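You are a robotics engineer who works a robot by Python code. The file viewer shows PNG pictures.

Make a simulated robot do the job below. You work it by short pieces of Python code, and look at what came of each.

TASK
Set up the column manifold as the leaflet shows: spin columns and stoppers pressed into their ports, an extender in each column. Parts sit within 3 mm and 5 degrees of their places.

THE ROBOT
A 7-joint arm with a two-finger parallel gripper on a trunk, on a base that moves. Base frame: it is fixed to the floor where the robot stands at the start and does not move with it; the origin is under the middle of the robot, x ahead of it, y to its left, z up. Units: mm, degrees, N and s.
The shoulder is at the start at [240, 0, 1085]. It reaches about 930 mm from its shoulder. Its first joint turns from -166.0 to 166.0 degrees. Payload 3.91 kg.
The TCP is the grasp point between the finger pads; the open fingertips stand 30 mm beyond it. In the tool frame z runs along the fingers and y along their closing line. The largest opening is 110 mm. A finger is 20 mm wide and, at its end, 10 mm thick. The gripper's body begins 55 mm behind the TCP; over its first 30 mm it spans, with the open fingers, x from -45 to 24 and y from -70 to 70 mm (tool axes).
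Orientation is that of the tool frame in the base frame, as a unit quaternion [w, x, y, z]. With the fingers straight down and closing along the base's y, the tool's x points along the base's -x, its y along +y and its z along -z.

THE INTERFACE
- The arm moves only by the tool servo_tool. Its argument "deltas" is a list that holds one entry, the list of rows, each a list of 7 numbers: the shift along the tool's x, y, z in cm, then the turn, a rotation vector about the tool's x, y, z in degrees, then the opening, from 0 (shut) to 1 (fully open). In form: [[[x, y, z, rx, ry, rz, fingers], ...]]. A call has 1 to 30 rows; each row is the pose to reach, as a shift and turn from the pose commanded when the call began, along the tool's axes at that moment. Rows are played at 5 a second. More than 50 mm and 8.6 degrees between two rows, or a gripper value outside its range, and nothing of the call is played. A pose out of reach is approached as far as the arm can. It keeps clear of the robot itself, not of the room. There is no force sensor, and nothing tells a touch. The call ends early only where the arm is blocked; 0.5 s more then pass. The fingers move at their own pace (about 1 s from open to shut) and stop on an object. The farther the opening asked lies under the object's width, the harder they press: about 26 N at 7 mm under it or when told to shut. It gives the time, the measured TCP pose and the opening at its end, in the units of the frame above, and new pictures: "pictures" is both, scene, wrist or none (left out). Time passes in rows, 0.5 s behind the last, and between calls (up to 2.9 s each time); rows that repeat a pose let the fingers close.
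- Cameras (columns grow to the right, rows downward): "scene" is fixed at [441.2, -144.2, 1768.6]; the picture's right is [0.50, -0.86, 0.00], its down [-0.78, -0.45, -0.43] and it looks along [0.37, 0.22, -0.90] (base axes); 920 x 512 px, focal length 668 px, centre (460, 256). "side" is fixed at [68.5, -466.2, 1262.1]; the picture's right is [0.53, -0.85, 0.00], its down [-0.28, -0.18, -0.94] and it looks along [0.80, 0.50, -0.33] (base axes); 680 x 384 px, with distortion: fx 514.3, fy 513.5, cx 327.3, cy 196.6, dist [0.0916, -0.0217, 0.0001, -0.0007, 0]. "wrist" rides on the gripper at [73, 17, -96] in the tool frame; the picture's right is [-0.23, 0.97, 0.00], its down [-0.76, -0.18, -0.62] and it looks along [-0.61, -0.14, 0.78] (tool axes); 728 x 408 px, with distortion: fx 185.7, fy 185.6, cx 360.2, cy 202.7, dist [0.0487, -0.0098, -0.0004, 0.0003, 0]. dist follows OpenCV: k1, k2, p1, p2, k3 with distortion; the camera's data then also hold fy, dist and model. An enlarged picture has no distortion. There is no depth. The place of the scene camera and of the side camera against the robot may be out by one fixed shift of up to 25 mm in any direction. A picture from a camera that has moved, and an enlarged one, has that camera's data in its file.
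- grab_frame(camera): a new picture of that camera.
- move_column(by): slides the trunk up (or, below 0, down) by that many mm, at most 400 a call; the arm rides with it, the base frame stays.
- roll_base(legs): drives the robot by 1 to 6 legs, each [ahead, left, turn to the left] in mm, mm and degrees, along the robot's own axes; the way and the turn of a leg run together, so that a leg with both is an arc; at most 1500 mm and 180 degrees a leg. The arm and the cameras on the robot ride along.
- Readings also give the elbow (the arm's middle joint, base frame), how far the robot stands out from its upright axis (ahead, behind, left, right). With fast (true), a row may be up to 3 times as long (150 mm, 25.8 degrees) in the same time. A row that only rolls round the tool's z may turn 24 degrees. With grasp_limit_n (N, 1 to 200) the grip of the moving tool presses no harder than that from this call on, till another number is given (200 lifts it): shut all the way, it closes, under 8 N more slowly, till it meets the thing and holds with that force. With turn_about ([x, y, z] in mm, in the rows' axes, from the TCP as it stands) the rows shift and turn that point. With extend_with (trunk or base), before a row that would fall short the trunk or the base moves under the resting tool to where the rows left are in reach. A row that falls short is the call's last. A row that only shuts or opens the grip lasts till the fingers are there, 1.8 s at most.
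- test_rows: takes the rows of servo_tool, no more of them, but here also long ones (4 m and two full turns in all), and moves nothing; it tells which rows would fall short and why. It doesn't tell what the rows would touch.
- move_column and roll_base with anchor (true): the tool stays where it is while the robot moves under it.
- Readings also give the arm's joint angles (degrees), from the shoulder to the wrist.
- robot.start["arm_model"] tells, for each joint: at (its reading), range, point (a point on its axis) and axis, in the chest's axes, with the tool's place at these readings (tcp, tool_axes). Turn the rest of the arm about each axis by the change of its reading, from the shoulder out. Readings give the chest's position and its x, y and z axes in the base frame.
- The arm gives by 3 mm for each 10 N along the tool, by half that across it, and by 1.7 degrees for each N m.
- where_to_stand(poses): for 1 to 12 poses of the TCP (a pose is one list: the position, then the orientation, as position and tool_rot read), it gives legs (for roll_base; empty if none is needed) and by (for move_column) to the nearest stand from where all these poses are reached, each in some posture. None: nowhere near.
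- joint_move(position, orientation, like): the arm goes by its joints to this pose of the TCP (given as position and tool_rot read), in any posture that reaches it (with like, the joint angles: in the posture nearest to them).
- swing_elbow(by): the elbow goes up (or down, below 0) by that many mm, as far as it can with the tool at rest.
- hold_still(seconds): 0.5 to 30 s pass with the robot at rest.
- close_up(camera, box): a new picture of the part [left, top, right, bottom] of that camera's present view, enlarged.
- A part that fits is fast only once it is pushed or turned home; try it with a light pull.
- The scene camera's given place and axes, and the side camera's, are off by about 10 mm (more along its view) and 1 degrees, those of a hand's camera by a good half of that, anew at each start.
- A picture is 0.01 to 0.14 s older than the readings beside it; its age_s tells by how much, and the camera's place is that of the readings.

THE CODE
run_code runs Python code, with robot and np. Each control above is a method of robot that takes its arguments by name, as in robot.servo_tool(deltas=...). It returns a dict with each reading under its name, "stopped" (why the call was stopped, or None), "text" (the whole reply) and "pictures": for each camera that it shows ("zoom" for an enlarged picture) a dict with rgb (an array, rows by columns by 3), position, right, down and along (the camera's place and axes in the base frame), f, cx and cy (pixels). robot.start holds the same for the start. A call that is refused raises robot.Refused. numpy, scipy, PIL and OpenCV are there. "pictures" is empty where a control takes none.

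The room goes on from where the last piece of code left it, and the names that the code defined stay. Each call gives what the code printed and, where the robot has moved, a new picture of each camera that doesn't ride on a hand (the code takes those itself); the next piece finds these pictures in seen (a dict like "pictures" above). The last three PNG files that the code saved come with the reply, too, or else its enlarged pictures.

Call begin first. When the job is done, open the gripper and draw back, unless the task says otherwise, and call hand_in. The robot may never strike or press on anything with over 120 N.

Request:
begin()

```text
The code runs in /workdir/runs/start0.
clock: 0.0
position: [399.6, 268.0, 1160.2]
tool_rot: [0.0, 0.001, 1.0, 0.0]
opening: 110.2
joint angles: [12.3, 115.4, -54.5, 120.3, -49.2, 103.7, -58.7]
elbow: [554.5, -37.1, 1259.4]
trunk travel left (down, up): [-600.0, 82.0]
robot x, y, heading: [3.1, -0.4, 0.1]
stands out: [634.0, 340.0, 340.0, 340.0]
chest position: [139.6, 1.2, 1085.3]
chest axes: [[1.0, 0.0, 0.0], [0.0, 1.0, 0.0], [0.0, 0.0, 1.0]]
at 0 s; pictures: scene, side
```

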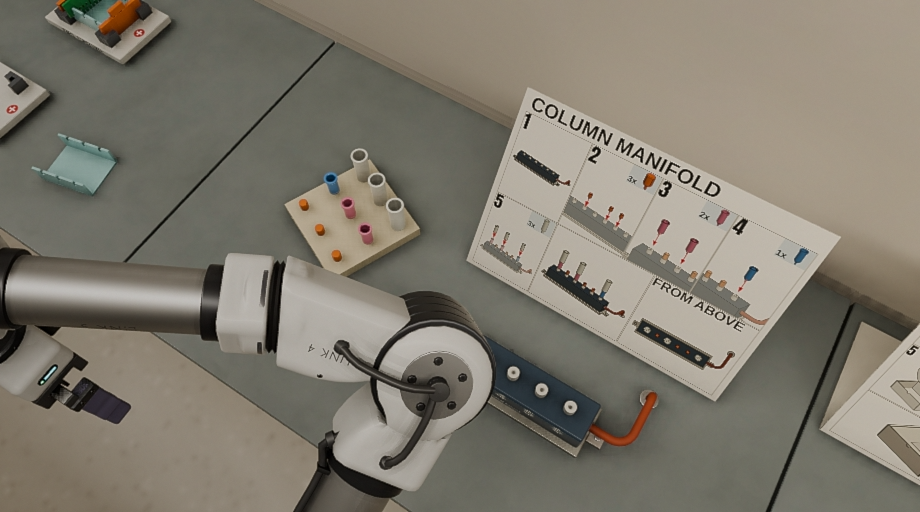

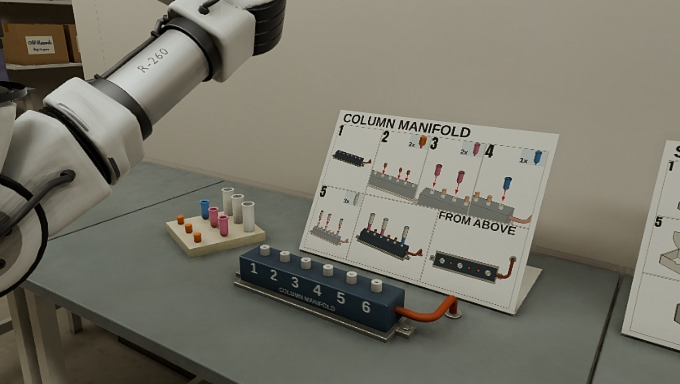

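```python
from PIL import Image
import cv2
print(robot.start.keys())
print(robot.start['arm_model'])
def save(p,n):
    Image.fromarray(p['rgb']).save(n)
r=robot.close_up(camera='scene',box=[460,80,850,410]); save(r['pictures']['zoom'],'a.png')
print({k:v for k,v in r['pictures']['zoom'].items() if k!='rgb'}, r['pictures']['zoom']['rgb'].shape)
r=robot.close_up(camera='side',box=[290,100,570,320]); save(r['pictures']['zoom'],'b.png')
r=robot.grab_frame(camera='wrist'); save(r['pictures']['wrist'],'c.png')
print(r['text'])
for k,p in robot.start['pictures'].items(): print(k,{k:v for k,v in p.items() if k!='rgb'})
```

```text
dict_keys(['stopped', 'text', 'clock', 'position', 'tool_rot', 'opening', 'joint angles', 'elbow', 'trunk travel left (down, up)', 'robot x, y, heading', 'stands out', 'chest position', 'chest axes', 'pictures', 'arm_model'])
{'at': [12.34, 115.39, -54.51, 120.28, -49.23, 103.66, -58.74], 'range': [[-164.0, 164.0], [-66.0, 124.0], [-147.0, 147.0], [2.0, 147.0], [-164.0, 164.0], [-115.0, 115.0], [-172.0, 172.0]], 'point': [[100.0, 0.0, 100.0], [100.0, 0.0, 0.0], [195.3, -20.8, 46.3], [415.3, -39.6, 172.9], [382.8, 65.3, 222.5], [259.2, 268.5, 280.5], [259.2, 268.6, 210.5]], 'axis': [[0.0, 0.0, -1.0], [-0.2137, -0.9769, 0.0], [0.8825, -0.193, 0.4288], [-0.4651, -0.4926, 0.7355], [-0.5048, 0.8301, 0.2368], [-0.8545, -0.5194, -0.0005], [0.0001, 0.0008, -1.0]], 'slides': [False, False, False, False, False, False, False], 'tcp': [259.2, 268.7, 75.5], 'tool_axes': [[-1.0, -0.0006, -0.0001], [-0.0006, 1.0, 0.0008], [0.0001, 0.0008, -1.0]]}
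{'position': array([ 441.2, -144.2, 1768.6]), 'right': array([ 0.5031, -0.8643,  0.    ]), 'down': array([-0.7804, -0.4542, -0.4297]), 'along': array([ 0.3714,  0.2162, -0.903 ]), 'f': 1036.3, 'cx': 206.3, 'cy': 273.1, 'age_s': 0.074} (512, 920, 3)
taken
scene {'position': array([ 441.2, -144.2, 1768.6]), 'right': array([ 0.5031, -0.8643,  0.    ]), 'down': array([-0.7804, -0.4542, -0.4297]), 'along': array([ 0.3714,  0.2162, -0.903 ]), 'f': 668.0, 'cx': 460.0, 'cy': 256.0, 'age_s': 0.074}
wrist {'position': array([ 326.5,  286.4, 1256.1]), 'right': array([2.268e-01, 9.740e-01, 5.000e-04]), 'down': array([ 0.7609, -0.1775,  0.6242]), 'along': array([ 0.608 , -0.1412, -0.7812]), 'f': 185.7, 'cx': 360.2, 'cy': 202.7, 'fy': 185.6, 'dist': array([ 0.0487, -0.0098, -0.0004,  0.0003,  0.    ]), 'model': 'radial', 'age_s': 0.016}
side {'position': array([  68.5, -466.2, 1262.1]), 'right': array([ 0.5303, -0.8478,  0.    ]), 'down': array([-0.2832, -0.1772, -0.9426]), 'along': array([ 0.7991,  0.4999, -0.3341]), 'f': 514.3, 'cx': 327.3, 'cy': 196.6, 'fy': 513.5, 'dist': array([ 0.0916, -0.0217,  0.0001, -0.0007,  0.    ]), 'model': 'radial', 'age_s': 0.111}
at 0 s; pictures: a.png, b.png, c.png
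```

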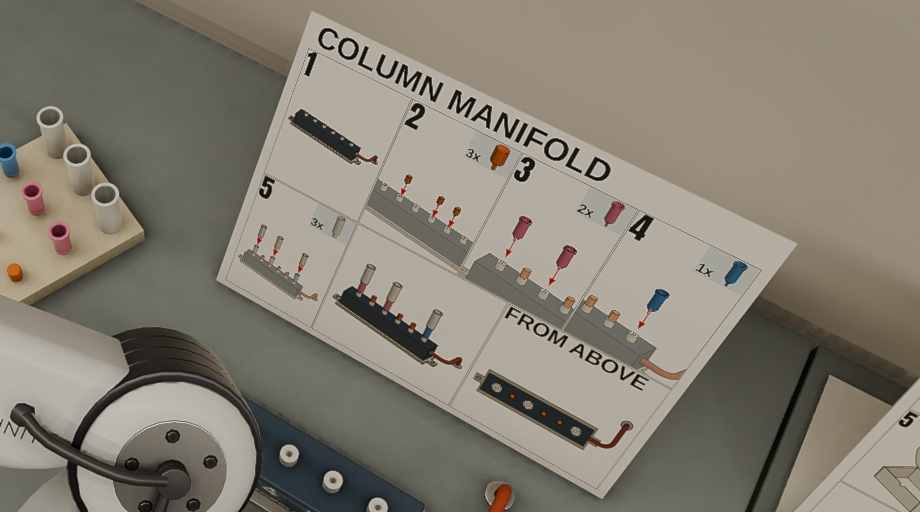

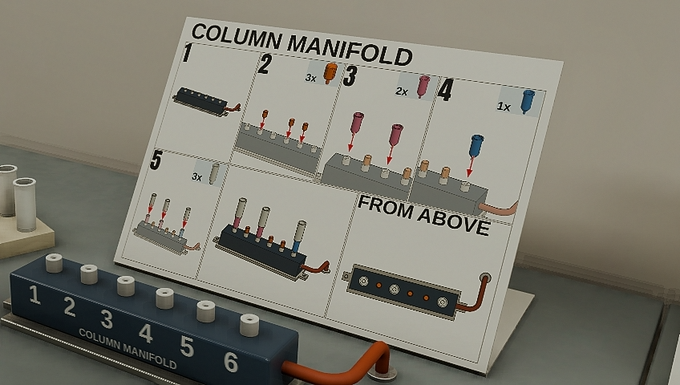

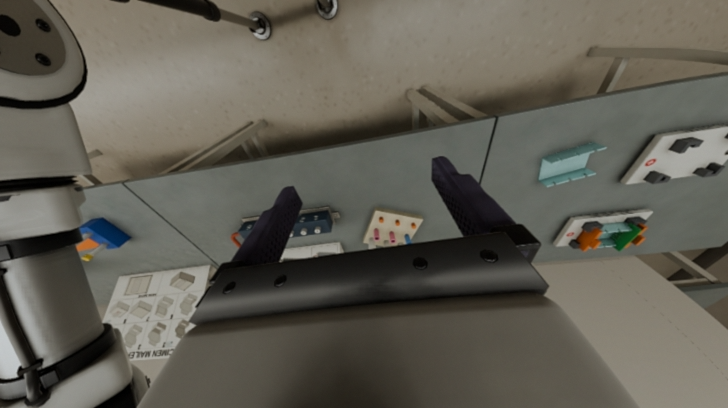

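```python
r=robot.close_up(camera='scene',box=[555,140,745,290]); save(r['pictures']['zoom'],'a.png')
r=robot.close_up(camera='scene',box=[470,200,770,400]); save(r['pictures']['zoom'],'b.png')
r=robot.close_up(camera='scene',box=[270,140,440,280]); save(r['pictures']['zoom'],'c.png')
```

```text
at 0 s; pictures: a.png, b.png, c.png
```

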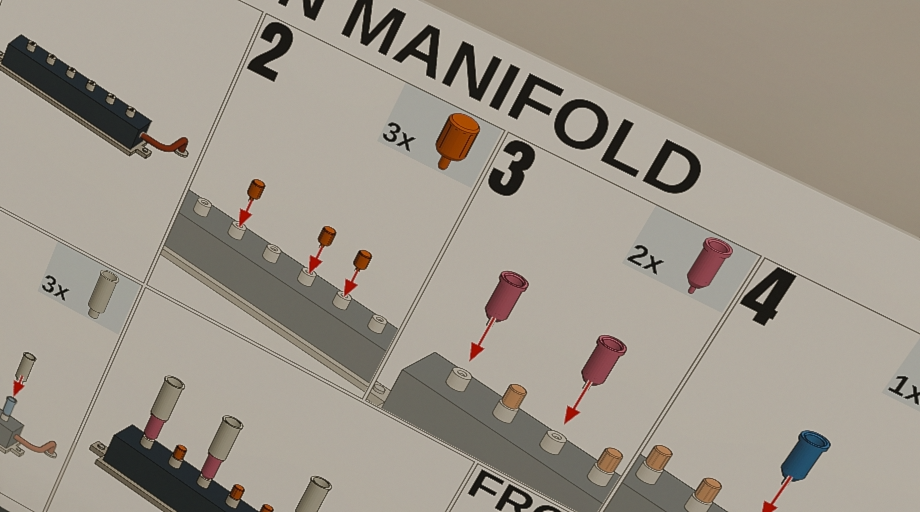

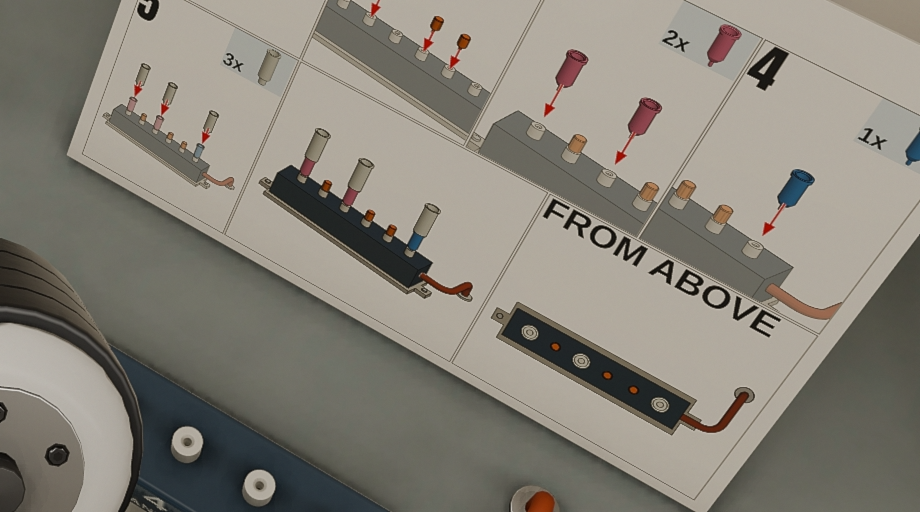

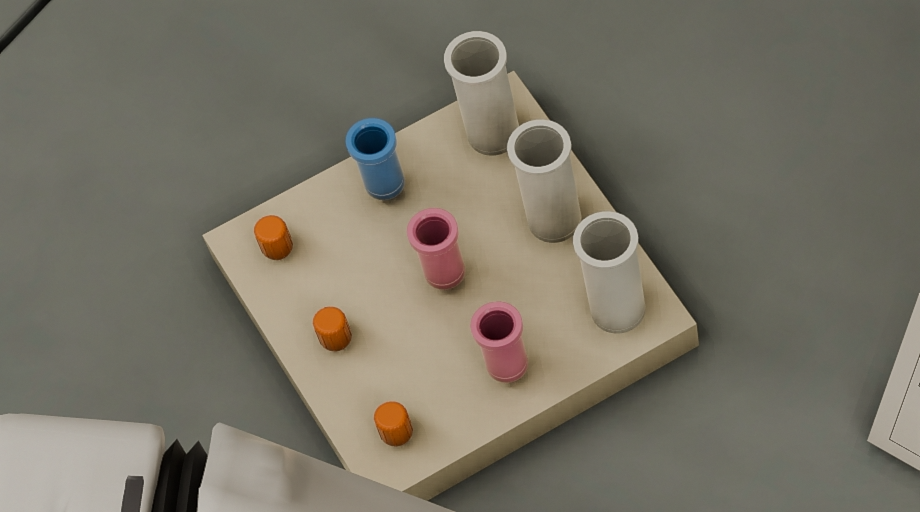

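```python
r=robot.close_up(camera='side',box=[360,130,550,230]); save(r['pictures']['zoom'],'a.png')
r=robot.close_up(camera='side',box=[160,180,280,260]); save(r['pictures']['zoom'],'b.png')
r=robot.close_up(camera='side',box=[225,230,425,345]); save(r['pictures']['zoom'],'c.png')
```

```text
at 0 s; pictures: a.png, b.png, c.png
```

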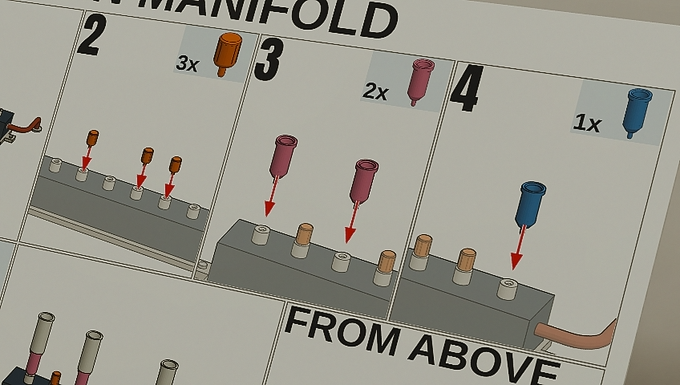

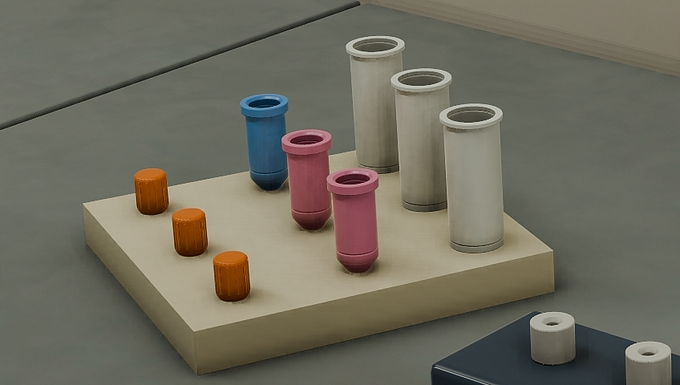

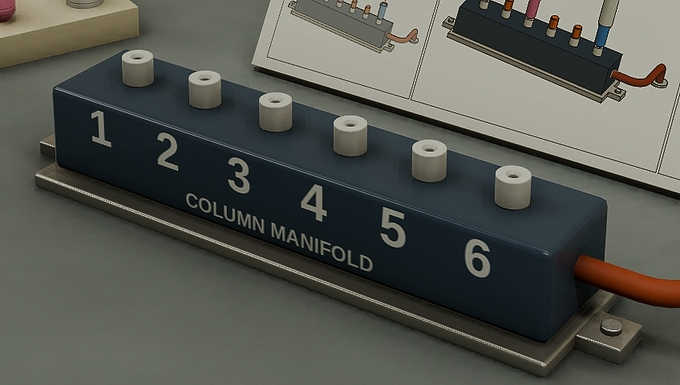

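```python
from scipy.spatial.transform import Rotation as Rot
def cam(p): return {k:v for k,v in p.items() if k!='rgb'}
def ray(c,u,v):
    if 'dist' in c and c['dist'] is not None:
        K=np.array([[c['f'],0,c['cx']],[0,c.get('fy',c['f']),c['cy']],[0,0,1]])
        x,y=cv2.undistortPoints(np.array([[[u,v]]],float),K,np.array(c['dist']))[0,0]
    else:
        x,y=(u-c['cx'])/c['f'],(v-c['cy'])/c['f']
    d=x*np.array(c['right'])+y*np.array(c['down'])+np.array(c['along'])
    return np.array(c['position'],float),d/np.linalg.norm(d)
def proj(c,P):
    d=np.array(P,float)-c['position']
    x,y,z=d@c['right'],d@c['down'],d@c['along']
    x/=z;y/=z
    if 'dist' in c and c['dist'] is not None:
        k1,k2,p1,p2,k3=c['dist'];r2=x*x+y*y
        s=1+k1*r2+k2*r2*r2+k3*r2**3
        x,y=x*s+2*p1*x*y+p2*(r2+2*x*x),y*s+p1*(r2+2*y*y)+2*p2*x*y
    return np.array([c['cx']+c['f']*x,c['cy']+c.get('fy',c['f'])*y])
def tri(rays):
    A=np.zeros((3,3));b=np.zeros(3)
    for o,d in rays:
        M=np.eye(3)-np.outer(d,d);A+=M;b+=M@o
    P=np.linalg.solve(A,b)
    return P,[np.linalg.norm(np.cross(P-o,d)) for o,d in rays]
def zoom(camera,box,name=None):
    p=robot.close_up(camera=camera,box=box)['pictures']['zoom']
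    if name: save(p,name)
    return p
zs=zoom('scene',[270,140,440,280]); zd=zoom('side',[160,180,280,260])
print(cam(zs),cam(zd))
S={'o1':(271,230),'o2':(330,321),'o3':(391,416),'b':(371,138),'p1':(433,229),'p2':(497,322),'e1':(475,56),'e2':(539,146),'e3':(605,238),'c1':(203,236),'c2':(697,323)}
D={'o1':(150,174),'o2':(188,214),'o3':(230,257),'b':(264,101),'p1':(306,137),'p2':(352,178),'e1':(375,44),'e2':(421,77),'e3':(471,114),'c1':(83,203),'c2':(553,251)}
for k in S: 
    P,e=tri([ray(zs,*S[k]),ray(zd,*D[k])]);print(k,P.round(1),np.round(e,1))
zs2=zoom('scene',[470,330,620,450],'a.png'); zd2=zoom('side',[225,230,425,345])
for a,b in [((513,371),(350,121)),((541,388),(429,146)),((570,406),(513,172))]:
    P,e=tri([ray(robot.start['pictures']['scene'],*a),ray(zd2,*b)]);print(P.round(1),np.round(e,1))
```

```text
{'position': array([ 441.2, -144.2, 1768.6]), 'right': array([ 0.5031, -0.8643,  0.    ]), 'down': array([-0.7804, -0.4542, -0.4297]), 'along': array([ 0.3714,  0.2162, -0.903 ]), 'f': 2442.8, 'cx': 844.0, 'cy': 424.2, 'age_s': 0.074} {'position': array([  68.5, -466.2, 1262.1]), 'right': array([ 0.5303, -0.8478,  0.    ]), 'down': array([-0.2832, -0.1772, -0.9426]), 'along': array([ 0.7991,  0.4999, -0.3341]), 'f': 2475.1, 'cx': 852.1, 'cy': 79.9, 'age_s': 0.111}
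o1 [770.2 336.  856.2] [3.2 3.2]
o2 [747.  288.5 855.8] [3.1 3.1]
o3 [723.6 240.6 855.6] [2.7 2.7]
b [820.  313.5 879.7] [3.1 3.1]
p1 [796.4 265.2 879.7] [3. 3.]
p2 [773.9 218.1 878.1] [2.8 2.8]
e1 [868.5 289.7 897.3] [3. 3.]
e2 [844.8 241.3 897.3] [2.8 2.8]
e3 [822.1 193.8 896.3] [2.5 2.5]
c1 [759.  368.9 839. ] [3.2 3.2]
c2 [832.4 160.1 836.9] [2.9 2.9]
[690.4 -80.3 886.4] [1.5 1.5]
[ 688.9 -123.7  886.1] [1.4 1.4]
[ 686.6 -167.8  886.7] [1.4 1.4]
at 0 s; pictures: a.png
```

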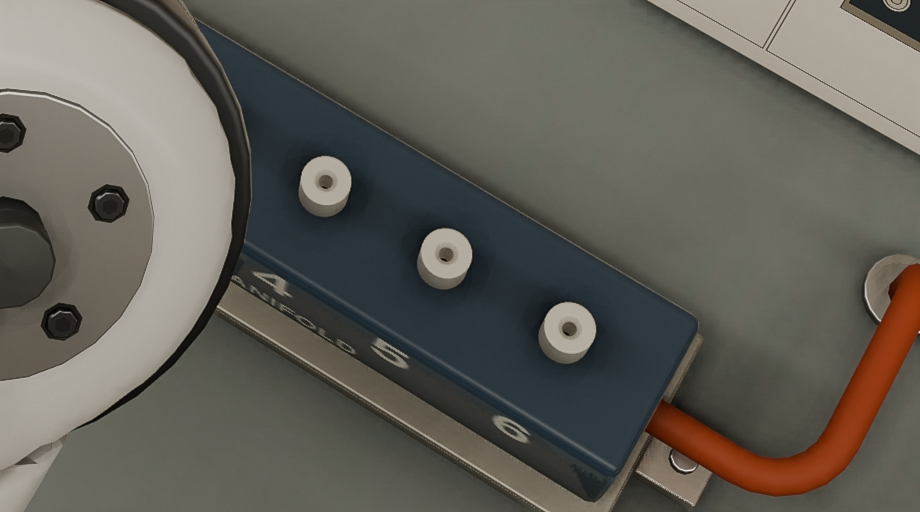

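```python
sc=robot.start['pictures']['scene']; sd=robot.start['pictures']['side']
for n,a,b in [('TL',(528,88),(340,110)),('TR',(840,237),(559,134)),('BL',(467,261),(299,249)),('BR',(716,401),(514,315)),('hose',(648,398),(453,314))]:
    P,e=tri([ray(sc,*a),ray(sd,*b)]);print(n,P.round(1),np.round(e,1))
def q2R(q): return Rot.from_quat([q[1],q[2],q[3],q[0]]).as_matrix()
def R2q(R):
    q=Rot.from_matrix(R).as_quat(); return [q[3],q[0],q[1],q[2]]
R0=np.array([[-1,0,0],[0,1,0],[0,0,-1.]])
def Rz(a): return Rot.from_euler('z',a,degrees=True).as_matrix()
def Rd(yaw): return Rz(yaw)@R0
st={'p':np.array(robot.start['position'],float),'R':q2R(robot.start['tool_rot']),'g':1.0,'last':robot.start}
def mkrows(p,R,g,step=30,astep=6,p0=None,Ra=None,hold=0):
    p0=st['p'] if p0 is None else p0; Ra=st['R'] if Ra is None else Ra
    d=Ra.T@(np.array(p,float)-p0); rv=Rot.from_matrix(Ra.T@R).as_rotvec(degrees=True)
    n=int(max(1,np.ceil(np.linalg.norm(d)/step),np.ceil(np.linalg.norm(rv)/astep)))
    rows=[list(d*(i/n)/10)+list(rv*i/n)+[g] for i in range(1,n+1)]
    rows+= [rows[-1]]*hold
    return [[float(x) for x in r] for r in rows]
for p,yaw in [((690,-168,920),0),((690,52,920),0),((870,290,900),0),((870,290,990),0),((870,290,900),-26),((870,290,900),64),((690,-168,920),90),((690,-168,920),-90)]:
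    r=robot.test_rows(deltas=[mkrows(p,Rd(yaw),1.0,step=45,astep=8)]); print(p,yaw,r['text'])
```

```text
TL [ 977.8   68.8 1077.2] [2.7 2.7]
TR [ 967.8 -345.7 1076.9] [2.4 2.4]
BL [826.1  70.5 823.6] [2.9 2.9]
BR [ 814.6 -343.6  821.7] [3.8 3.8]
hose [ 772.5 -260.7  816.7] [2. 2.]
(690, -168, 920) 0 every row is in reach
(690, 52, 920) 0 every row is in reach
(870, 290, 900) 0 every row is in reach
(870, 290, 990) 0 every row is in reach
(870, 290, 900) -26 every row is in reach
(870, 290, 900) 64 would fall short: row 11, 12 (row 11: joint 7 at its end (1 is at the shoulder); short by 34.0 mm and 4.0 degrees; another posture of the arm reaches the last pose; with extend_with the robot looks for a place from which the rows are in reach)
(690, -168, 920) 90 would fall short: row 9, 10, 11, 12, 13 (row 9: joint 6, 7 at its end (1 is at the shoulder); short by 19.0 mm and 3.0 degrees; another posture of the arm reaches the last pose; with extend_with the robot looks for a place from which the rows are in reach)
(690, -168, 920) -90 every row is in reach
at 0 s; pictures: scene, side
```

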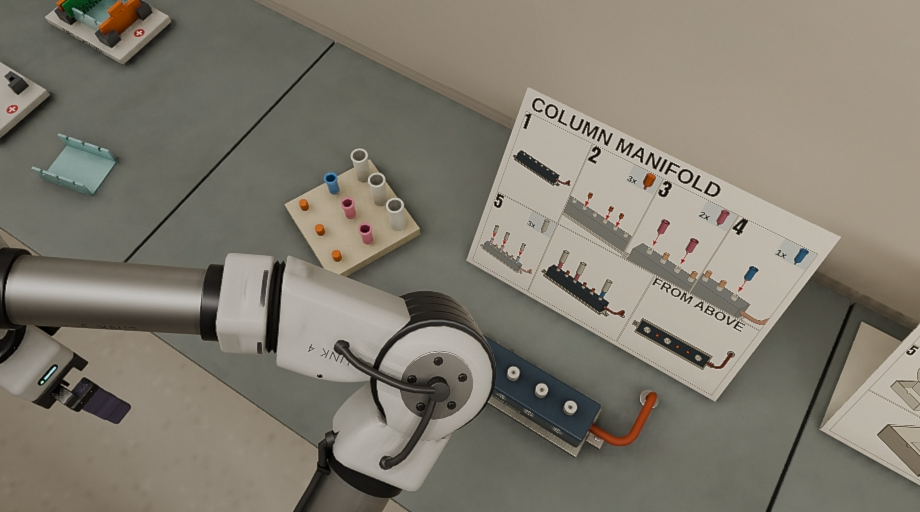

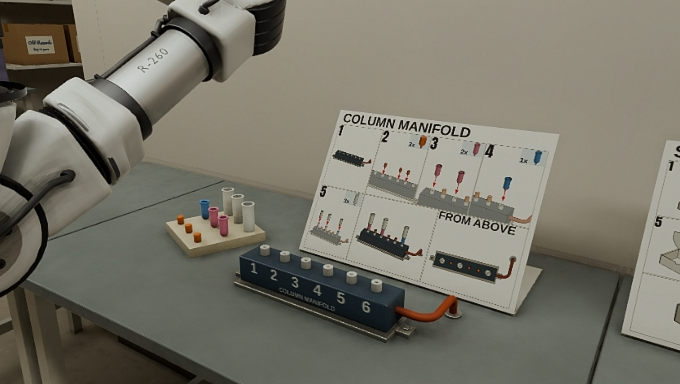

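```python
log=[]
def show(r):
    R=q2R(r['tool_rot'])
    print('t',r['clock'],'pos',r['position'],'cmd',st['p'].round(1),'rot err',Rot.from_matrix(R@st['R'].T).as_rotvec(degrees=True).round(2),'open',r['opening'],'stop',r['stopped'],'elbow',r['elbow'],'J',r['joint angles'],'chest',r['chest position'])
def go(p=None,R=None,g=None,step=30,astep=6,hold=0,quiet=False,**kw):
    p=st['p'].copy() if p is None else np.array(p,float); R=st['R'] if R is None else R; g=st['g'] if g is None else g
    rows=mkrows(p,R,g,step,astep,hold=hold)
    assert len(rows)<=30,len(rows)
    r=robot.servo_tool(deltas=[rows],**kw)
    st.update(p=p,R=R,g=g,last=r)
    if not quiet or r['stopped']: show(r)
    if r['stopped']: print('!!!',r['text'])
    return r
r=go((660,60,1030),Rd(0),1.0,pictures='wrist')
print(r['text'])
save(r['pictures']['wrist'],'a.png')
```

```text
t 3.0 pos [659.1, 64.7, 1030.0] cmd [ 660.   60. 1030.] rot err [ 0.    0.   -0.11] open 110.2 stop None elbow [486.0, -251.1, 1178.7] J [50.7, 103.0, -75.3, 114.4, -71.9, 97.6, -113.4] chest [139.2, -0.2, 1086.6]
clock: 3.0
position: [659.1, 64.7, 1030.0]
tool_rot: [0.0, 0.001, 1.0, 0.0]
opening: 110.2
joint angles: [50.7, 103.0, -75.3, 114.4, -71.9, 97.6, -113.4]
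elbow: [486.0, -251.1, 1178.7]
joints allow a turn about the tool's z of: [290.0, -60.0]
trunk travel left (down, up): [-600.0, 82.0]
robot x, y, heading: [3.1, -0.4, 0.1]
stands out: [707.0, 340.0, 340.0, 340.0]
chest position: [139.2, -0.2, 1086.6]
chest axes: [[1.0, 0.0, 0.0001], [0.0, 1.0, -0.0001], [-0.0001, 0.0001, 1.0]]
at 3 s; pictures: scene, side, a.png
```

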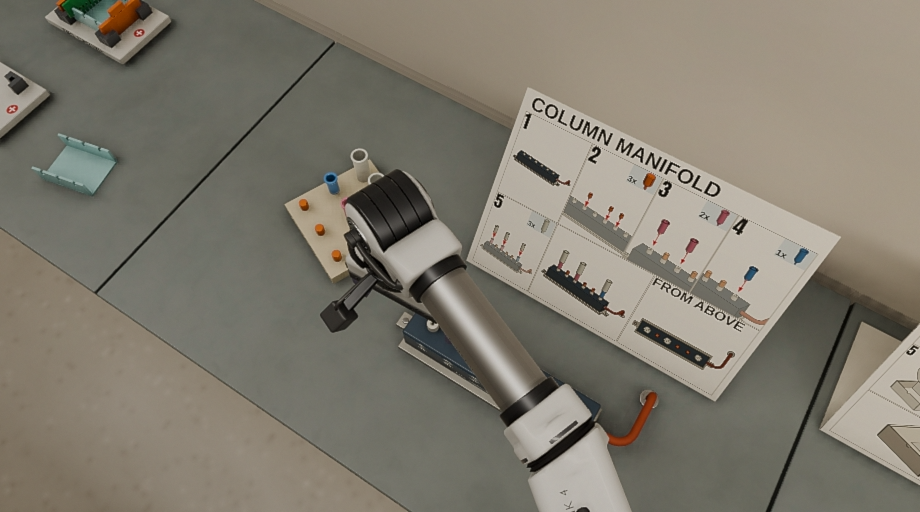

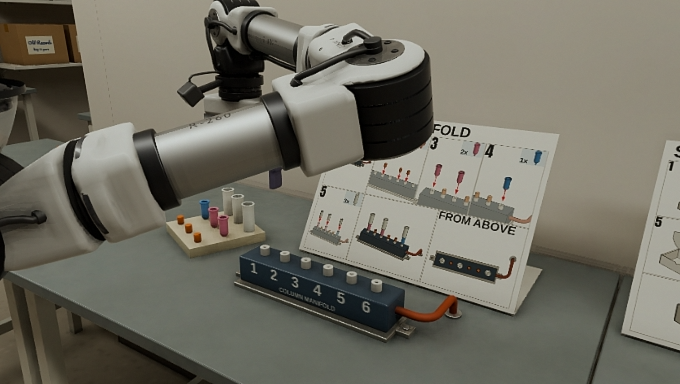

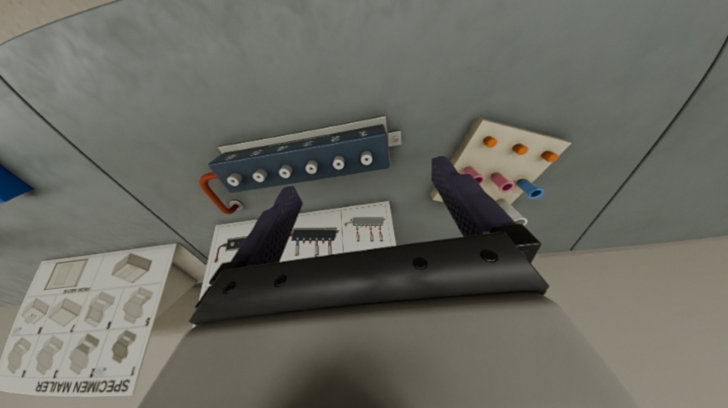

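```python
for i in range(3):
    r=robot.hold_still(seconds=0.5); show(r)
am=robot.start['arm_model']
def fk(J,chest=None):
    R=np.eye(3);t=np.zeros(3);pts=[]
    for j in range(7):
        a=np.array(am['axis'][j]);a/=np.linalg.norm(a);p=np.array(am['point'][j])
        pts.append(R@p+t)
        Rj=Rot.from_rotvec(a*np.radians(J[j]-am['at'][j])).as_matrix()
        t=t+R@(p-Rj@p);R=R@Rj
    c=np.array(st['last']['chest position']) if chest is None else chest
    return R@np.array(am['tcp'])+t+c,R@np.array(am['tool_axes']).T,np.array(pts)+c
J=r['joint angles'];print(fk(J))
Jm=np.array(J)*np.array([-1,1,-1,1,-1,1,-1]);print(fk(Jm))
print(fk([0,0,0,0,0,0,0]))
```

```text
t 3.6 pos [659.5, 64.3, 1029.7] cmd [ 660.   60. 1030.] rot err [ 0.    0.   -0.11] open 110.2 stop None elbow [486.4, -248.5, 1177.7] J [50.8, 103.0, -75.3, 114.4, -72.0, 97.6, -113.5] chest [139.3, -0.3, 1086.6]
t 4.1 pos [659.4, 64.4, 1029.8] cmd [ 660.   60. 1030.] rot err [ 0.    0.   -0.11] open 110.2 stop None elbow [486.4, -248.5, 1177.7] J [50.8, 103.0, -75.3, 114.4, -71.9, 97.6, -113.5] chest [139.3, -0.3, 1086.6]
t 4.6 pos [659.4, 64.4, 1029.8] cmd [ 660.   60. 1030.] rot err [ 0.    0.   -0.11] open 110.2 stop None elbow [486.4, -248.5, 1177.7] J [50.8, 103.0, -75.3, 114.4, -71.9, 97.6, -113.5] chest [139.3, -0.3, 1086.6]
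(array([ 658.42639917,   63.74186643, 1029.78745653]), array([[-9.99999897e-01,  2.22602424e-05, -7.58613476e-04],
       [ 2.18833114e-05,  1.00000042e+00,  3.91102287e-04],
       [ 7.59101986e-04,  3.91145581e-04, -9.99999961e-01]]), array([[ 2.39200000e+02, -2.00000000e-01,  1.18660000e+03],
       [ 2.39200000e+02, -2.00000000e-01,  1.08660000e+03],
       [ 3.05730046e+02, -8.16988285e+01,  1.11089226e+03],
       [ 4.86077216e+02, -2.48939019e+02,  1.17636452e+03],
       [ 5.61812112e+02, -1.58889631e+02,  1.20235977e+03],
       [ 6.58563503e+02,  6.36385966e+01,  1.23478748e+03],
       [ 6.58542317e+02,  6.36970592e+01,  1.16478744e+03]]))
(array([ 658.33722076,  -64.02462407, 1029.76030583]), array([[-9.99999630e-01, -7.79366901e-05, -1.05001301e-03],
       [-7.77171657e-05,  1.00000046e+00, -2.85201831e-04],
       [ 1.05051507e-03, -2.85060202e-04, -9.99999733e-01]]), array([[ 2.39200000e+02, -2.00000000e-01,  1.18660000e+03],
       [ 2.39200000e+02, -2.00000000e-01,  1.08660000e+03],
       [ 3.05656512e+02,  8.13588015e+01,  1.11089226e+03],
       [ 4.86019461e+02,  2.48622520e+02,  1.17626087e+03],
       [ 5.61720162e+02,  1.58581503e+02,  1.20238440e+03],
       [ 6.58565006e+02, -6.39136220e+01,  1.23476025e+03],
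       [ 6.58492477e+02, -6.39781289e+01,  1.16476025e+03]]))
(array([ 2.39097119e+02, -1.06514322e-01,  1.61514135e+02]), array([[-1.00000018e+00, -4.06640726e-05,  2.53257745e-05],
       [-4.07418067e-05,  1.00000050e+00,  9.06182139e-05],
       [-2.48494631e-05,  9.06771998e-05, -1.00000032e+00]]), array([[ 2.39200000e+02, -2.00000000e-01,  1.18660000e+03],
       [ 2.39200000e+02, -2.00000000e-01,  1.08660000e+03],
       [ 2.39203449e+02, -1.53909986e-01,  9.78625846e+02],
       [ 2.74423752e+02, -1.96601206e-01,  7.26553380e+02],
       [ 2.39177362e+02, -1.10795357e-01,  6.11322722e+02],
       [ 2.39146666e+02, -1.33970509e-01,  3.66514228e+02],
       [ 2.39107204e+02, -1.10755336e-01,  2.96514172e+02]]))
at 5 s; pictures: scene, side
```

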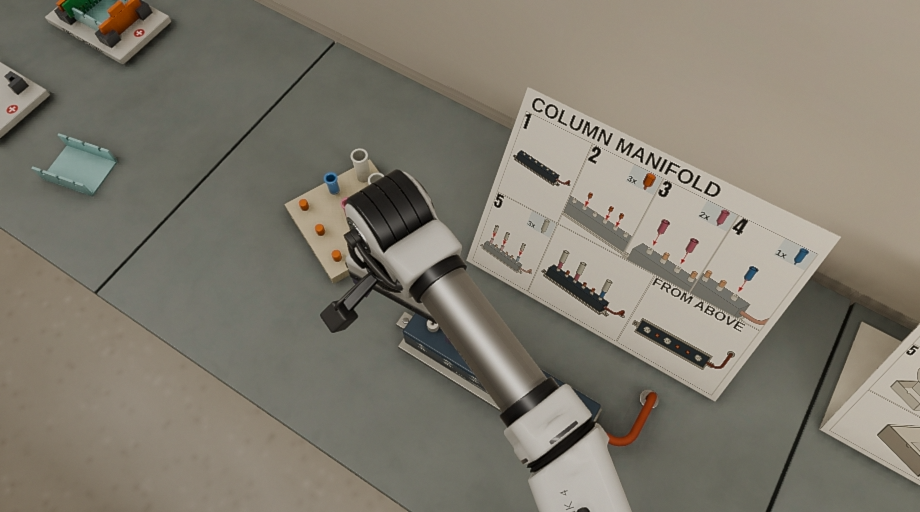

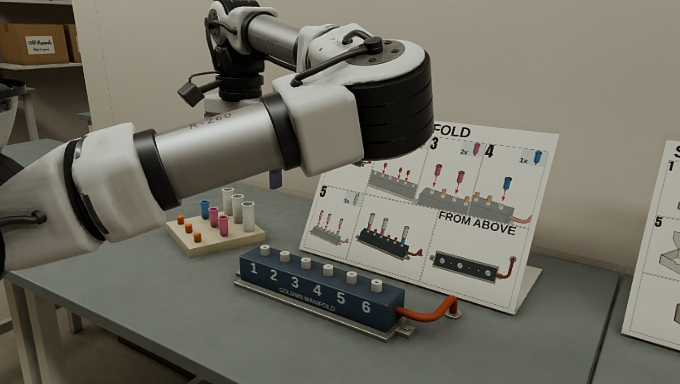

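```python
J=np.array(J)
for s in np.linspace(0,1,7):
    p,R,pts=fk(J*(1-s)+Jm*s);print(p.round(0),R[:,2].round(2),pts[3].round(0))
from scipy.optimize import least_squares
def ik(p,R,J0,elb=None):
    def f(J):
        q,Q,pts=fk(J)
        return np.r_[q-p,5*Rot.from_matrix(Q@R.T).as_rotvec(degrees=True),0.01*(J-J0)]
    rg=np.array(am['range'])
    s=least_squares(f,np.clip(J0,rg[:,0]+.1,rg[:,1]-.1),bounds=(rg[:,0],rg[:,1]));return s.x,fk(s.x)[2][3]
for p in [(690,-168,920),(690,52,920),(724,240,870),(870,290,900),(870,290,990),(620,0,1100)]:
    j,e=ik(np.array(p),Rd(0),Jm);print(p,j.round(0),e.round(0))
```

```text
[ 658.   64. 1030.] [-0.  0. -1.] [ 486. -249. 1176.]
[ 512.  208. 1188.] [-0.2   0.34 -0.92] [ 541. -170. 1190.]
[ 329.  173. 1316.] [-0.54  0.33 -0.78] [ 572.  -86. 1199.]
[ 246.   -0. 1364.] [-0.71  0.   -0.71] [ 582.   -0. 1202.]
[ 329. -174. 1316.] [-0.54 -0.33 -0.78] [ 572.   86. 1199.]
[ 512. -208. 1188.] [-0.2  -0.34 -0.92] [ 541.  170. 1190.]
[ 658.  -64. 1030.] [-0. -0. -1.] [ 486.  249. 1176.]
(690, -168, 920) [-34.  96.  89. 108.  84.  90. 106.] [ 557.  169. 1123.]
(690, 52, 920) [-63.  95.  87. 113.  85.  91. 130.] [ 431.  305. 1117.]
(724, 240, 870) [-73.  92.  93.  94.  89.  87. 159.] [ 375.  335. 1094.]
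(870, 290, 900) [-52.  92.  91.  57.  90.  89. 172.] [ 488.  262. 1099.]
(870, 290, 990) [-52.  97.  84.  55.  90.  97. 172.] [ 489.  258. 1133.]
(620, 0, 1100) [-62. 105.  64. 116.  64. 105. 118.] [ 430.  287. 1195.]
at 5 s; pictures: none, as the robot has not moved
```

```python
r=go((620,40,1120),Rd(0),1.0)
j,e=ik(np.array((620,0,1120)),Rd(0),Jm);print(j,e)
try:
    r=robot.joint_move(position=[620,0,1120],orientation=[float(x) for x in R2q(Rd(0))],like=[float(x) for x in j])
    st.update(p=np.array([620.,0,1120]),R=Rd(0),last=r); show(r); print(r['text'])
except robot.Refused as ex: print('refused',ex)
```

```text
t 5.9 pos [617.5, 43.5, 1122.1] cmd [ 620.   40. 1120.] rot err [ 0.11  0.   -0.11] open 110.2 stop None elbow [454.3, -261.7, 1219.9] J [56.1, 109.1, -63.3, 114.4, -60.7, 104.5, -113.4] chest [139.4, -0.3, 1086.2]
[-61.18984482 106.3378264   61.97200915 114.39861949  62.42566437
 107.11758251 118.46008783] [ 430.86730325  283.41404259 1203.3255845 ]
refused it found no way there; nothing moved
at 6 s; pictures: scene, side
```

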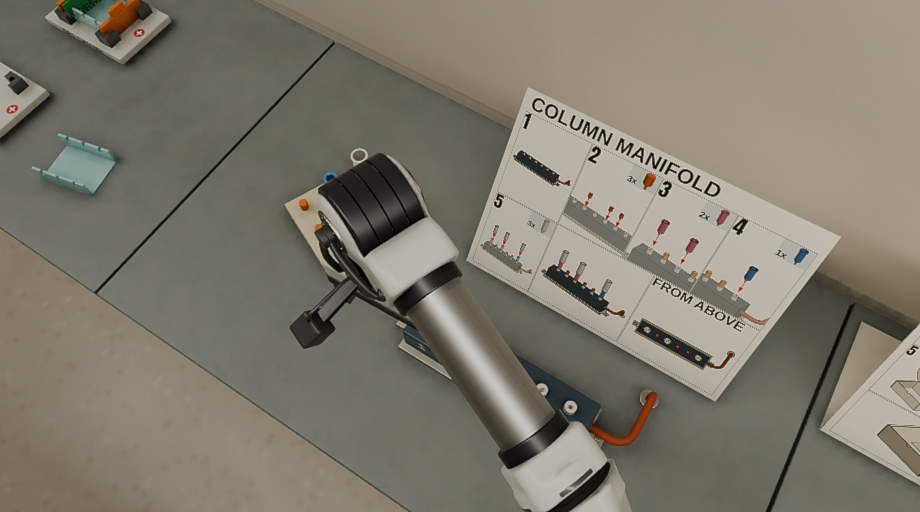

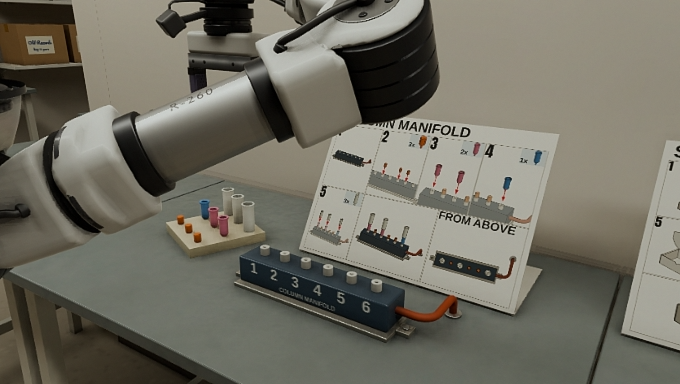

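```python
Ja=np.array(st['last']['joint angles'])
Jb=np.array([-61.2,106.3,62,114.4,62.4-180,-107.1,118.5-180])
print(fk(Jb)[0],fk(Jb)[1].round(2))
way=[]
for s in np.linspace(0,1,9)[1:]:
    Jw=Ja*(1-s)+Jb*s+np.sin(np.pi*s)*np.array([0,-22,0,-25,0,0,0]);way.append(Jw)
    p,R,pts=fk(Jw);print(Jw.round(0),p.round(0),R[:,2].round(2),'elbow',pts[3].round(0),'wrist',pts[5].round(0))
def onz(c,u,v,z):
    o,d=ray(c,u,v);return o+d*(z-o[2])/d[2]
print('table back',onz(sc,334,43,820),onz(sc,853,306,820),'front',onz(sc,97,292,820),onz(sc,400,505,820))
```

```text
[6.19923141e+02 6.45821103e-02 1.11966300e+03] [[-1.  0. -0.]
 [ 0.  1. -0.]
 [ 0. -0. -1.]]
[  41.  100.  -48.  105.  -68.   78. -107.] [ 666.  198. 1265.] [ 0.23  0.71 -0.66] elbow [ 519. -212. 1174.] wrist [ 618.   52. 1400.]
[  27.   93.  -32.   97.  -75.   52. -100.] [ 671.  237. 1458.] [0.18 0.98 0.09] elbow [ 568. -145. 1134.] wrist [ 634.   36. 1440.]
[ 12.  88. -16.  91. -82.  25. -94.] [ 674.  158. 1605.] [0.09 0.65 0.75] elbow [ 595.  -66. 1106.] wrist [ 656.   24. 1451.]
[ -3.  86.  -1.  89. -89.  -1. -87.] [ 684.   22. 1654.] [ 0.09 -0.01  1.  ] elbow [ 601.   16. 1094.] wrist [ 666.   23. 1450.]
[-17.  87.  15.  91. -96. -28. -81.] [ 693. -112. 1599.] [ 0.17 -0.66  0.74] elbow [ 587.   98. 1101.] wrist [ 658.   22. 1448.]
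[ -32.   91.   31.   97. -103.  -54.  -74.] [ 698. -186. 1451.] [ 0.29 -0.95  0.07] elbow [ 554.  174. 1126.] wrist [ 639.   10. 1436.]
[ -47.   98.   46.  105. -110.  -81.  -68.] [ 687. -146. 1260.] [ 0.3  -0.68 -0.67] elbow [ 501.  238. 1162.] wrist [ 624.   -7. 1397.]
[ -61.  106.   62.  114. -118. -107.  -62.] [ 620.    0. 1120.] [-0. -0. -1.] elbow [ 431.  284. 1203.] wrist [ 620.    0. 1325.]
table back [1091.78899022  504.79129863  820.        ] [1058.92228117 -475.17308161  820.        ] front [498.50715231 533.22096988 820.        ] [472.70819011 -33.09294501 820.        ]
at 6 s; pictures: none, as the robot has not moved
```

```python
for i,Jw in enumerate(way):
    p,R,pts=fk(Jw)
    if i==len(way)-1: p=np.array([620.,0,1120]);R=Rd(0)
    try:
        r=robot.joint_move(position=[float(x) for x in p],orientation=[float(x) for x in R2q(R)],like=[float(x) for x in Jw])
        st.update(p=p,R=R,last=r); show(r)
        if r['stopped']: break
    except robot.Refused as ex: print(i,'refused',ex);break
```

```text
t 7.3 pos [665.9, 197.3, 1265.4] cmd [ 666.3  197.8 1264.7] rot err [-0.27  0.24 -0.23] open 110.2 stop None elbow [463.0, -233.7, 1245.4] J [51.6, 113.5, -57.1, 104.5, -52.2, 64.4, -115.3] chest [141.0, -0.5, 1084.5]
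t 8.6 pos [670.5, 236.4, 1457.6] cmd [ 672.5  236.7 1456.5] rot err [ 0.05 -0.04  0.18] open 110.2 stop None elbow [522.3, -203.2, 1191.9] J [39.9, 103.0, -45.1, 96.7, -52.0, 36.7, -111.5] chest [139.8, 0.8, 1085.9]
t 10.7 pos [675.1, 159.9, 1604.2] cmd [ 674.4  159.2 1604.4] rot err [ 0.29  0.03 -0.19] open 110.2 stop None elbow [479.4, -215.9, 1249.6] J [47.5, 113.8, -54.9, 91.5, -97.4, -24.5, -37.9] chest [139.6, 0.4, 1085.2]
t 12.5 pos [683.6, 21.4, 1653.5] cmd [ 684.2   22.3 1653.2] rot err [-0.22 -0.23  0.06] open 110.2 stop None elbow [443.3, -214.8, 1291.4] J [52.6, 122.6, -63.4, 89.4, -50.3, -64.7, -47.7] chest [139.4, 0.3, 1084.8]
t 16.6 pos [692.4, -111.1, 1598.0] cmd [ 692.6 -111.8 1597.5] rot err [ 0.03 -0.13 -0.21] open 110.2 stop None elbow [461.7, 241.8, 1232.5] J [-52.1, 111.2, 53.1, 91.2, -73.3, 21.4, -143.1] chest [139.3, 0.8, 1084.2]
t 18.9 pos [697.2, -184.5, 1448.3] cmd [ 698.2 -185.  1449. ] rot err [ 0.23  0.21 -0.  ] open 110.2 stop None elbow [489.5, 236.0, 1196.8] J [-48.0, 104.3, 46.8, 96.8, -131.1, -36.1, -61.4] chest [140.5, -0.1, 1084.8]
t 20.3 pos [686.7, -145.4, 1258.9] cmd [ 687.8 -145.5 1258.9] rot err [ 0.13 -0.04 -0.23] open 110.2 stop None elbow [448.2, 261.0, 1227.4] J [-56.6, 110.4, 55.9, 104.7, -124.9, -66.9, -60.2] chest [140.6, -0.1, 1084.8]
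t 21.8 pos [619.5, 0.9, 1118.9] cmd [ 620.    0. 1120.] rot err [-0.11 -0.11 -0.11] open 110.2 stop None elbow [424.9, 284.8, 1211.5] J [-62.3, 108.3, 62.8, 114.5, -118.9, -105.3, -60.4] chest [140.6, -0.1, 1085.0]
at 22 s; pictures: scene, side
```

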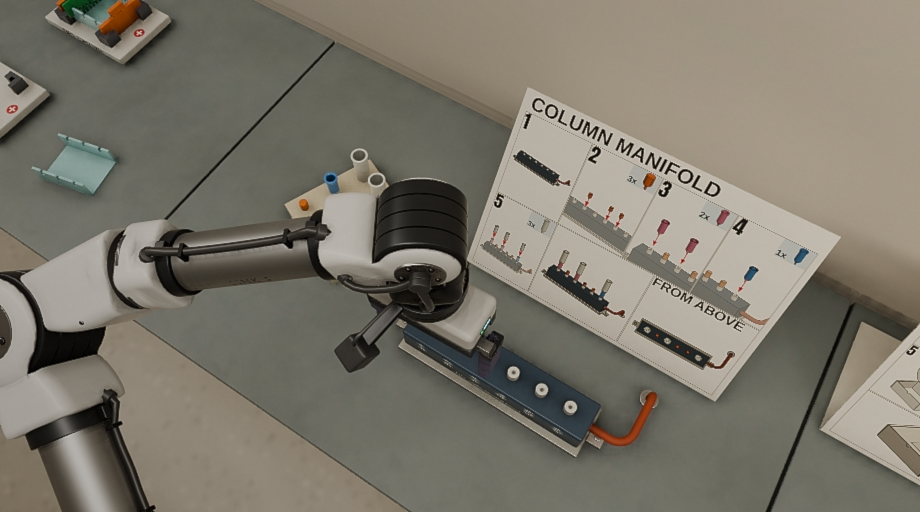

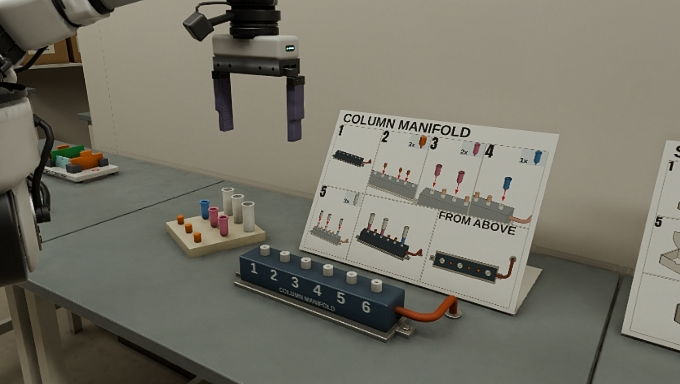

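```python
r=go((680,-60,980),Rd(0),0.3,hold=2,pictures='wrist')
save(r['pictures']['wrist'],'a.png')
def zat(camera,P,half,name=None,c=None):
    if camera=='wrist': c=robot.grab_frame(camera='wrist')['pictures']['wrist'] if c is None else c; W,H=728,408
    elif camera=='side': c=sd;W,H=680,384
    else: c=sc;W,H=920,512
    u,v=proj(c,P);hw=half*W/H
    u=np.clip(u,hw,W-hw);v=np.clip(v,half,H-half)
    return zoom(camera,[int(round(u-hw)),int(round(v-half)),int(round(u+hw)),int(round(v+half))],name)
z1=zat('side',(680,-60,965),45,'b.png')
z2=zat('wrist',(685,-60,920),60,'c.png')
print(cam(z2))
```

```text
t 23.8 pos [681.1, -59.2, 976.9] cmd [680. -60. 980.] rot err [ 0.23  0.11 -0.11] open 32.9 stop None elbow [492.4, 248.3, 1150.9] J [-50.0, 99.4, 81.5, 113.1, -102.0, -94.3, -64.1] chest [140.9, -0.0, 1085.4]
{'position': array([ 607.7,  -40.4, 1073.4]), 'right': array([0.2289, 0.9734, 0.0011]), 'down': array([ 0.7626, -0.18  ,  0.6213]), 'along': array([ 0.6051, -0.1414, -0.7836]), 'f': 638.3, 'cx': 369.6, 'cy': 325.0, 'age_s': 0.021}
at 24 s; pictures: scene, side, a.png, b.png, c.png
```

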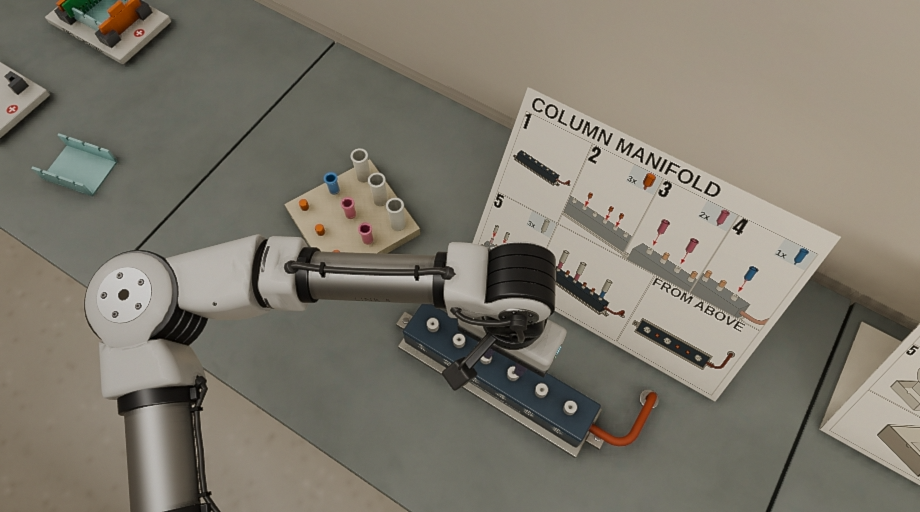

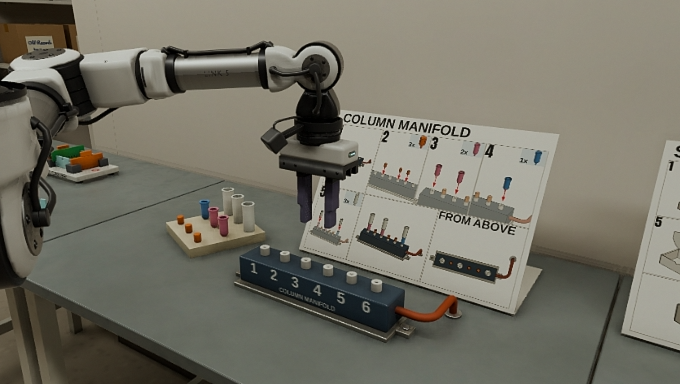

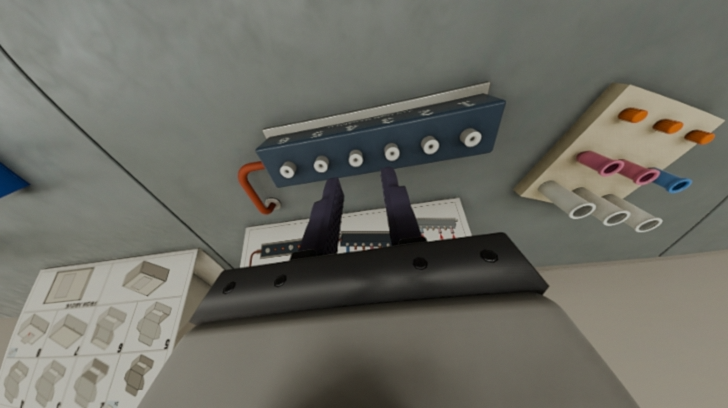

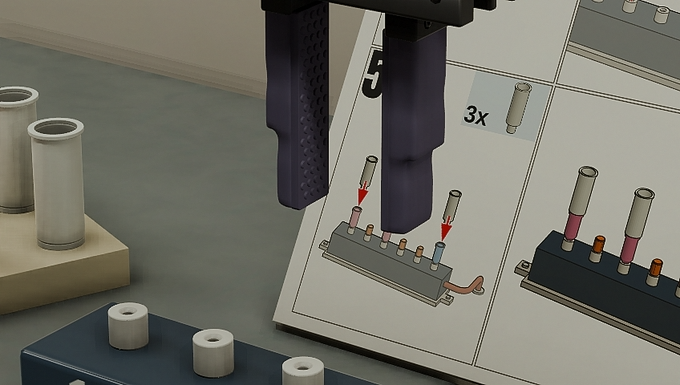

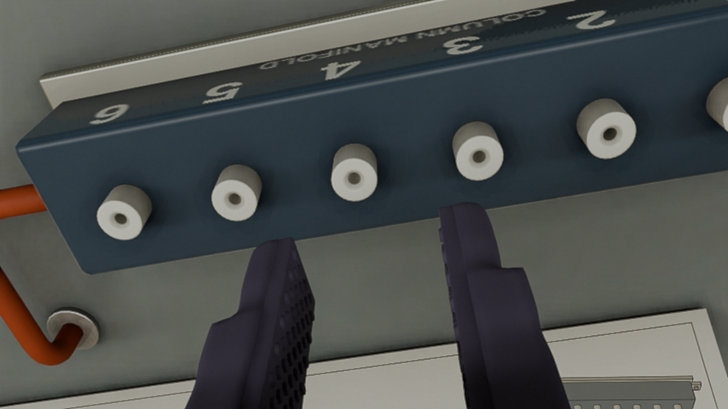

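```python
from scipy import ndimage as ndi
def holes(p):
    im=p['rgb'].astype(float); g=im.mean(2)
    white=(g>115)&(im.max(2)-im.min(2)<35)
    lab,n=ndi.label(white);out=[]
    for i,sl in enumerate(ndi.find_objects(lab)):
        m=lab[sl]==i+1
        if m.sum()<250 or m.sum()>25000: continue
        f=ndi.binary_fill_holes(m)
        if f.sum()/f.size<0.55: continue
        h=f&~m
        l2,n2=ndi.label(h)
        if n2==0: continue
        k=np.argmax(ndi.sum(h,l2,range(1,n2+1)))+1
        hh=l2==k
        if hh.sum()<12: continue
        yy,xx=np.nonzero(hh)
        out.append((xx.mean()+sl[1].start,yy.mean()+sl[0].start,hh.sum(),f.sum()))
    return out
print(holes(z2))
cal=[]
for p,yaw in [((680,-60,980),0),((690,-120,960),0),((690,10,960),0),((720,-60,1020),0),((650,-60,960),0),((690,-60,970),35),((690,-60,970),70),((690,-60,970),-35),((690,-60,970),-70),((690,-60,1040),0)]:
    r=go(p,Rd(yaw),1.0,hold=3,astep=8)
    w=robot.grab_frame(camera='wrist')['pictures']['wrist']
    zz=[zat('wrist',(689,y,886),45,c=w) for y in (10,-125)]
    cal.append(dict(p=st['p'].copy(),R=st['R'].copy(),r=r,w=w,z=zz))
    print([len(holes(z)) for z in zz])
def sheet(ims,cols,name,scale=1.0):
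    ims=[cv2.resize(i,None,fx=scale,fy=scale,interpolation=cv2.INTER_AREA) for i in ims]
    h=max(i.shape[0] for i in ims);w=max(i.shape[1] for i in ims)
    rows=int(np.ceil(len(ims)/cols));S=np.zeros((rows*h,cols*w,3),np.uint8)
    for k,i in enumerate(ims): S[k//cols*h:k//cols*h+i.shape[0],k%cols*w:k%cols*w+i.shape[1]]=i
    Image.fromarray(S).save(name)
ims=[]
for c in cal:
    for z in c['z']:
        im=z['rgb'].copy()
        for h in holes(z): cv2.circle(im,(int(h[0]),int(h[1])),4,(255,0,0),-1)
        ims.append(im)
sheet(ims,4,'a.png',0.5)
```

```text
[(np.float64(609.3576158940398), np.float64(133.64238410596028), np.int64(151), np.int64(1790)), (np.float64(478.6115107913669), np.float64(156.28776978417267), np.int64(139), np.int64(1663)), (np.float64(353.6774193548387), np.float64(177.75), np.int64(124), np.int64(1560)), (np.float64(234.11570247933884), np.float64(198.5702479338843), np.int64(121), np.int64(1463)), (np.float64(120.08181818181818), np.float64(218.11818181818182), np.int64(110), np.int64(1386))]
t 25.6 pos [681.0, -59.1, 977.0] cmd [680. -60. 980.] rot err [ 0.23  0.   -0.11] open 109.8 stop None elbow [492.4, 248.3, 1150.9] J [-50.0, 99.4, 81.4, 113.1, -102.0, -94.3, -64.1] chest [140.9, -0.0, 1085.4]
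[4, 3]
t 26.9 pos [690.8, -120.0, 958.0] cmd [ 690. -120.  960.] rot err [ 0.23  0.11 -0.11] open 109.8 stop None elbow [531.3, 205.7, 1147.1] J [-40.5, 99.5, 84.9, 109.3, -100.8, -91.8, -69.3] chest [139.7, 0.4, 1083.5]
[3, 3]
t 28.8 pos [689.3, 10.1, 959.4] cmd [690.  10. 960.] rot err [-0.11  0.   -0.11] open 109.8 stop None elbow [455.7, 283.6, 1139.6] J [-58.4, 98.0, 83.0, 112.7, -100.1, -93.4, -55.1] chest [139.7, 0.5, 1083.6]
[4, 3]
t 30.3 pos [721.2, -61.3, 1019.5] cmd [ 720.  -60. 1020.] rot err [-0.11  0.11 -0.11] open 109.8 stop None elbow [509.1, 226.4, 1172.6] J [-45.9, 103.1, 79.5, 102.7, -105.2, -97.1, -58.8] chest [140.2, 0.1, 1082.9]
[4, 4]
t 31.8 pos [651.3, -61.0, 959.9] cmd [650. -60. 960.] rot err [-0.11  0.   -0.11] open 109.8 stop None elbow [488.6, 255.8, 1143.7] J [-52.2, 98.9, 82.5, 119.5, -101.4, -92.1, -68.0] chest [141.1, 0.1, 1084.1]
[3, 2]
t 33.5 pos [689.4, -60.2, 970.9] cmd [690. -60. 970.] rot err [-0.1   0.33  0.02] open 109.8 stop None elbow [495.0, 244.9, 1164.0] J [-49.5, 102.3, 84.7, 111.4, -103.6, -90.4, -97.6] chest [140.6, 0.6, 1085.3]
[3, 3]
t 35.2 pos [689.7, -60.7, 970.5] cmd [690. -60. 970.] rot err [0.03 0.16 0.05] open 109.8 stop None elbow [490.6, 238.8, 1180.0] J [-49.6, 105.1, 86.5, 111.4, -105.4, -87.8, -132.1] chest [141.0, 0.5, 1083.6]
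[3, 2]
t 38.7 pos [689.1, -60.4, 970.6] cmd [690. -60. 970.] rot err [-0.07  0.14 -0.02] open 109.8 stop None elbow [498.8, 244.7, 1132.2] J [-48.9, 97.3, 81.1, 111.5, -100.3, -95.5, -28.6] chest [139.5, -0.6, 1083.0]
[4, 3]
t 40.4 pos [689.3, -60.5, 970.8] cmd [690. -60. 970.] rot err [ 0.03 -0.16 -0.05] open 109.8 stop None elbow [503.4, 245.1, 1123.3] J [-48.6, 95.5, 80.0, 111.6, -98.8, -97.2, 6.1] chest [140.5, 1.5, 1085.2]
[1, 2]
t 42.9 pos [690.5, -59.0, 1041.6] cmd [ 690.  -60. 1040.] rot err [ 0.11  0.   -0.11] open 109.8 stop None elbow [492.9, 235.0, 1186.9] J [-48.9, 105.4, 77.0, 107.7, -108.6, -97.4, -61.7] chest [139.7, -0.6, 1084.9]
[4, 4]
at 43 s; pictures: scene, side, a.png
```

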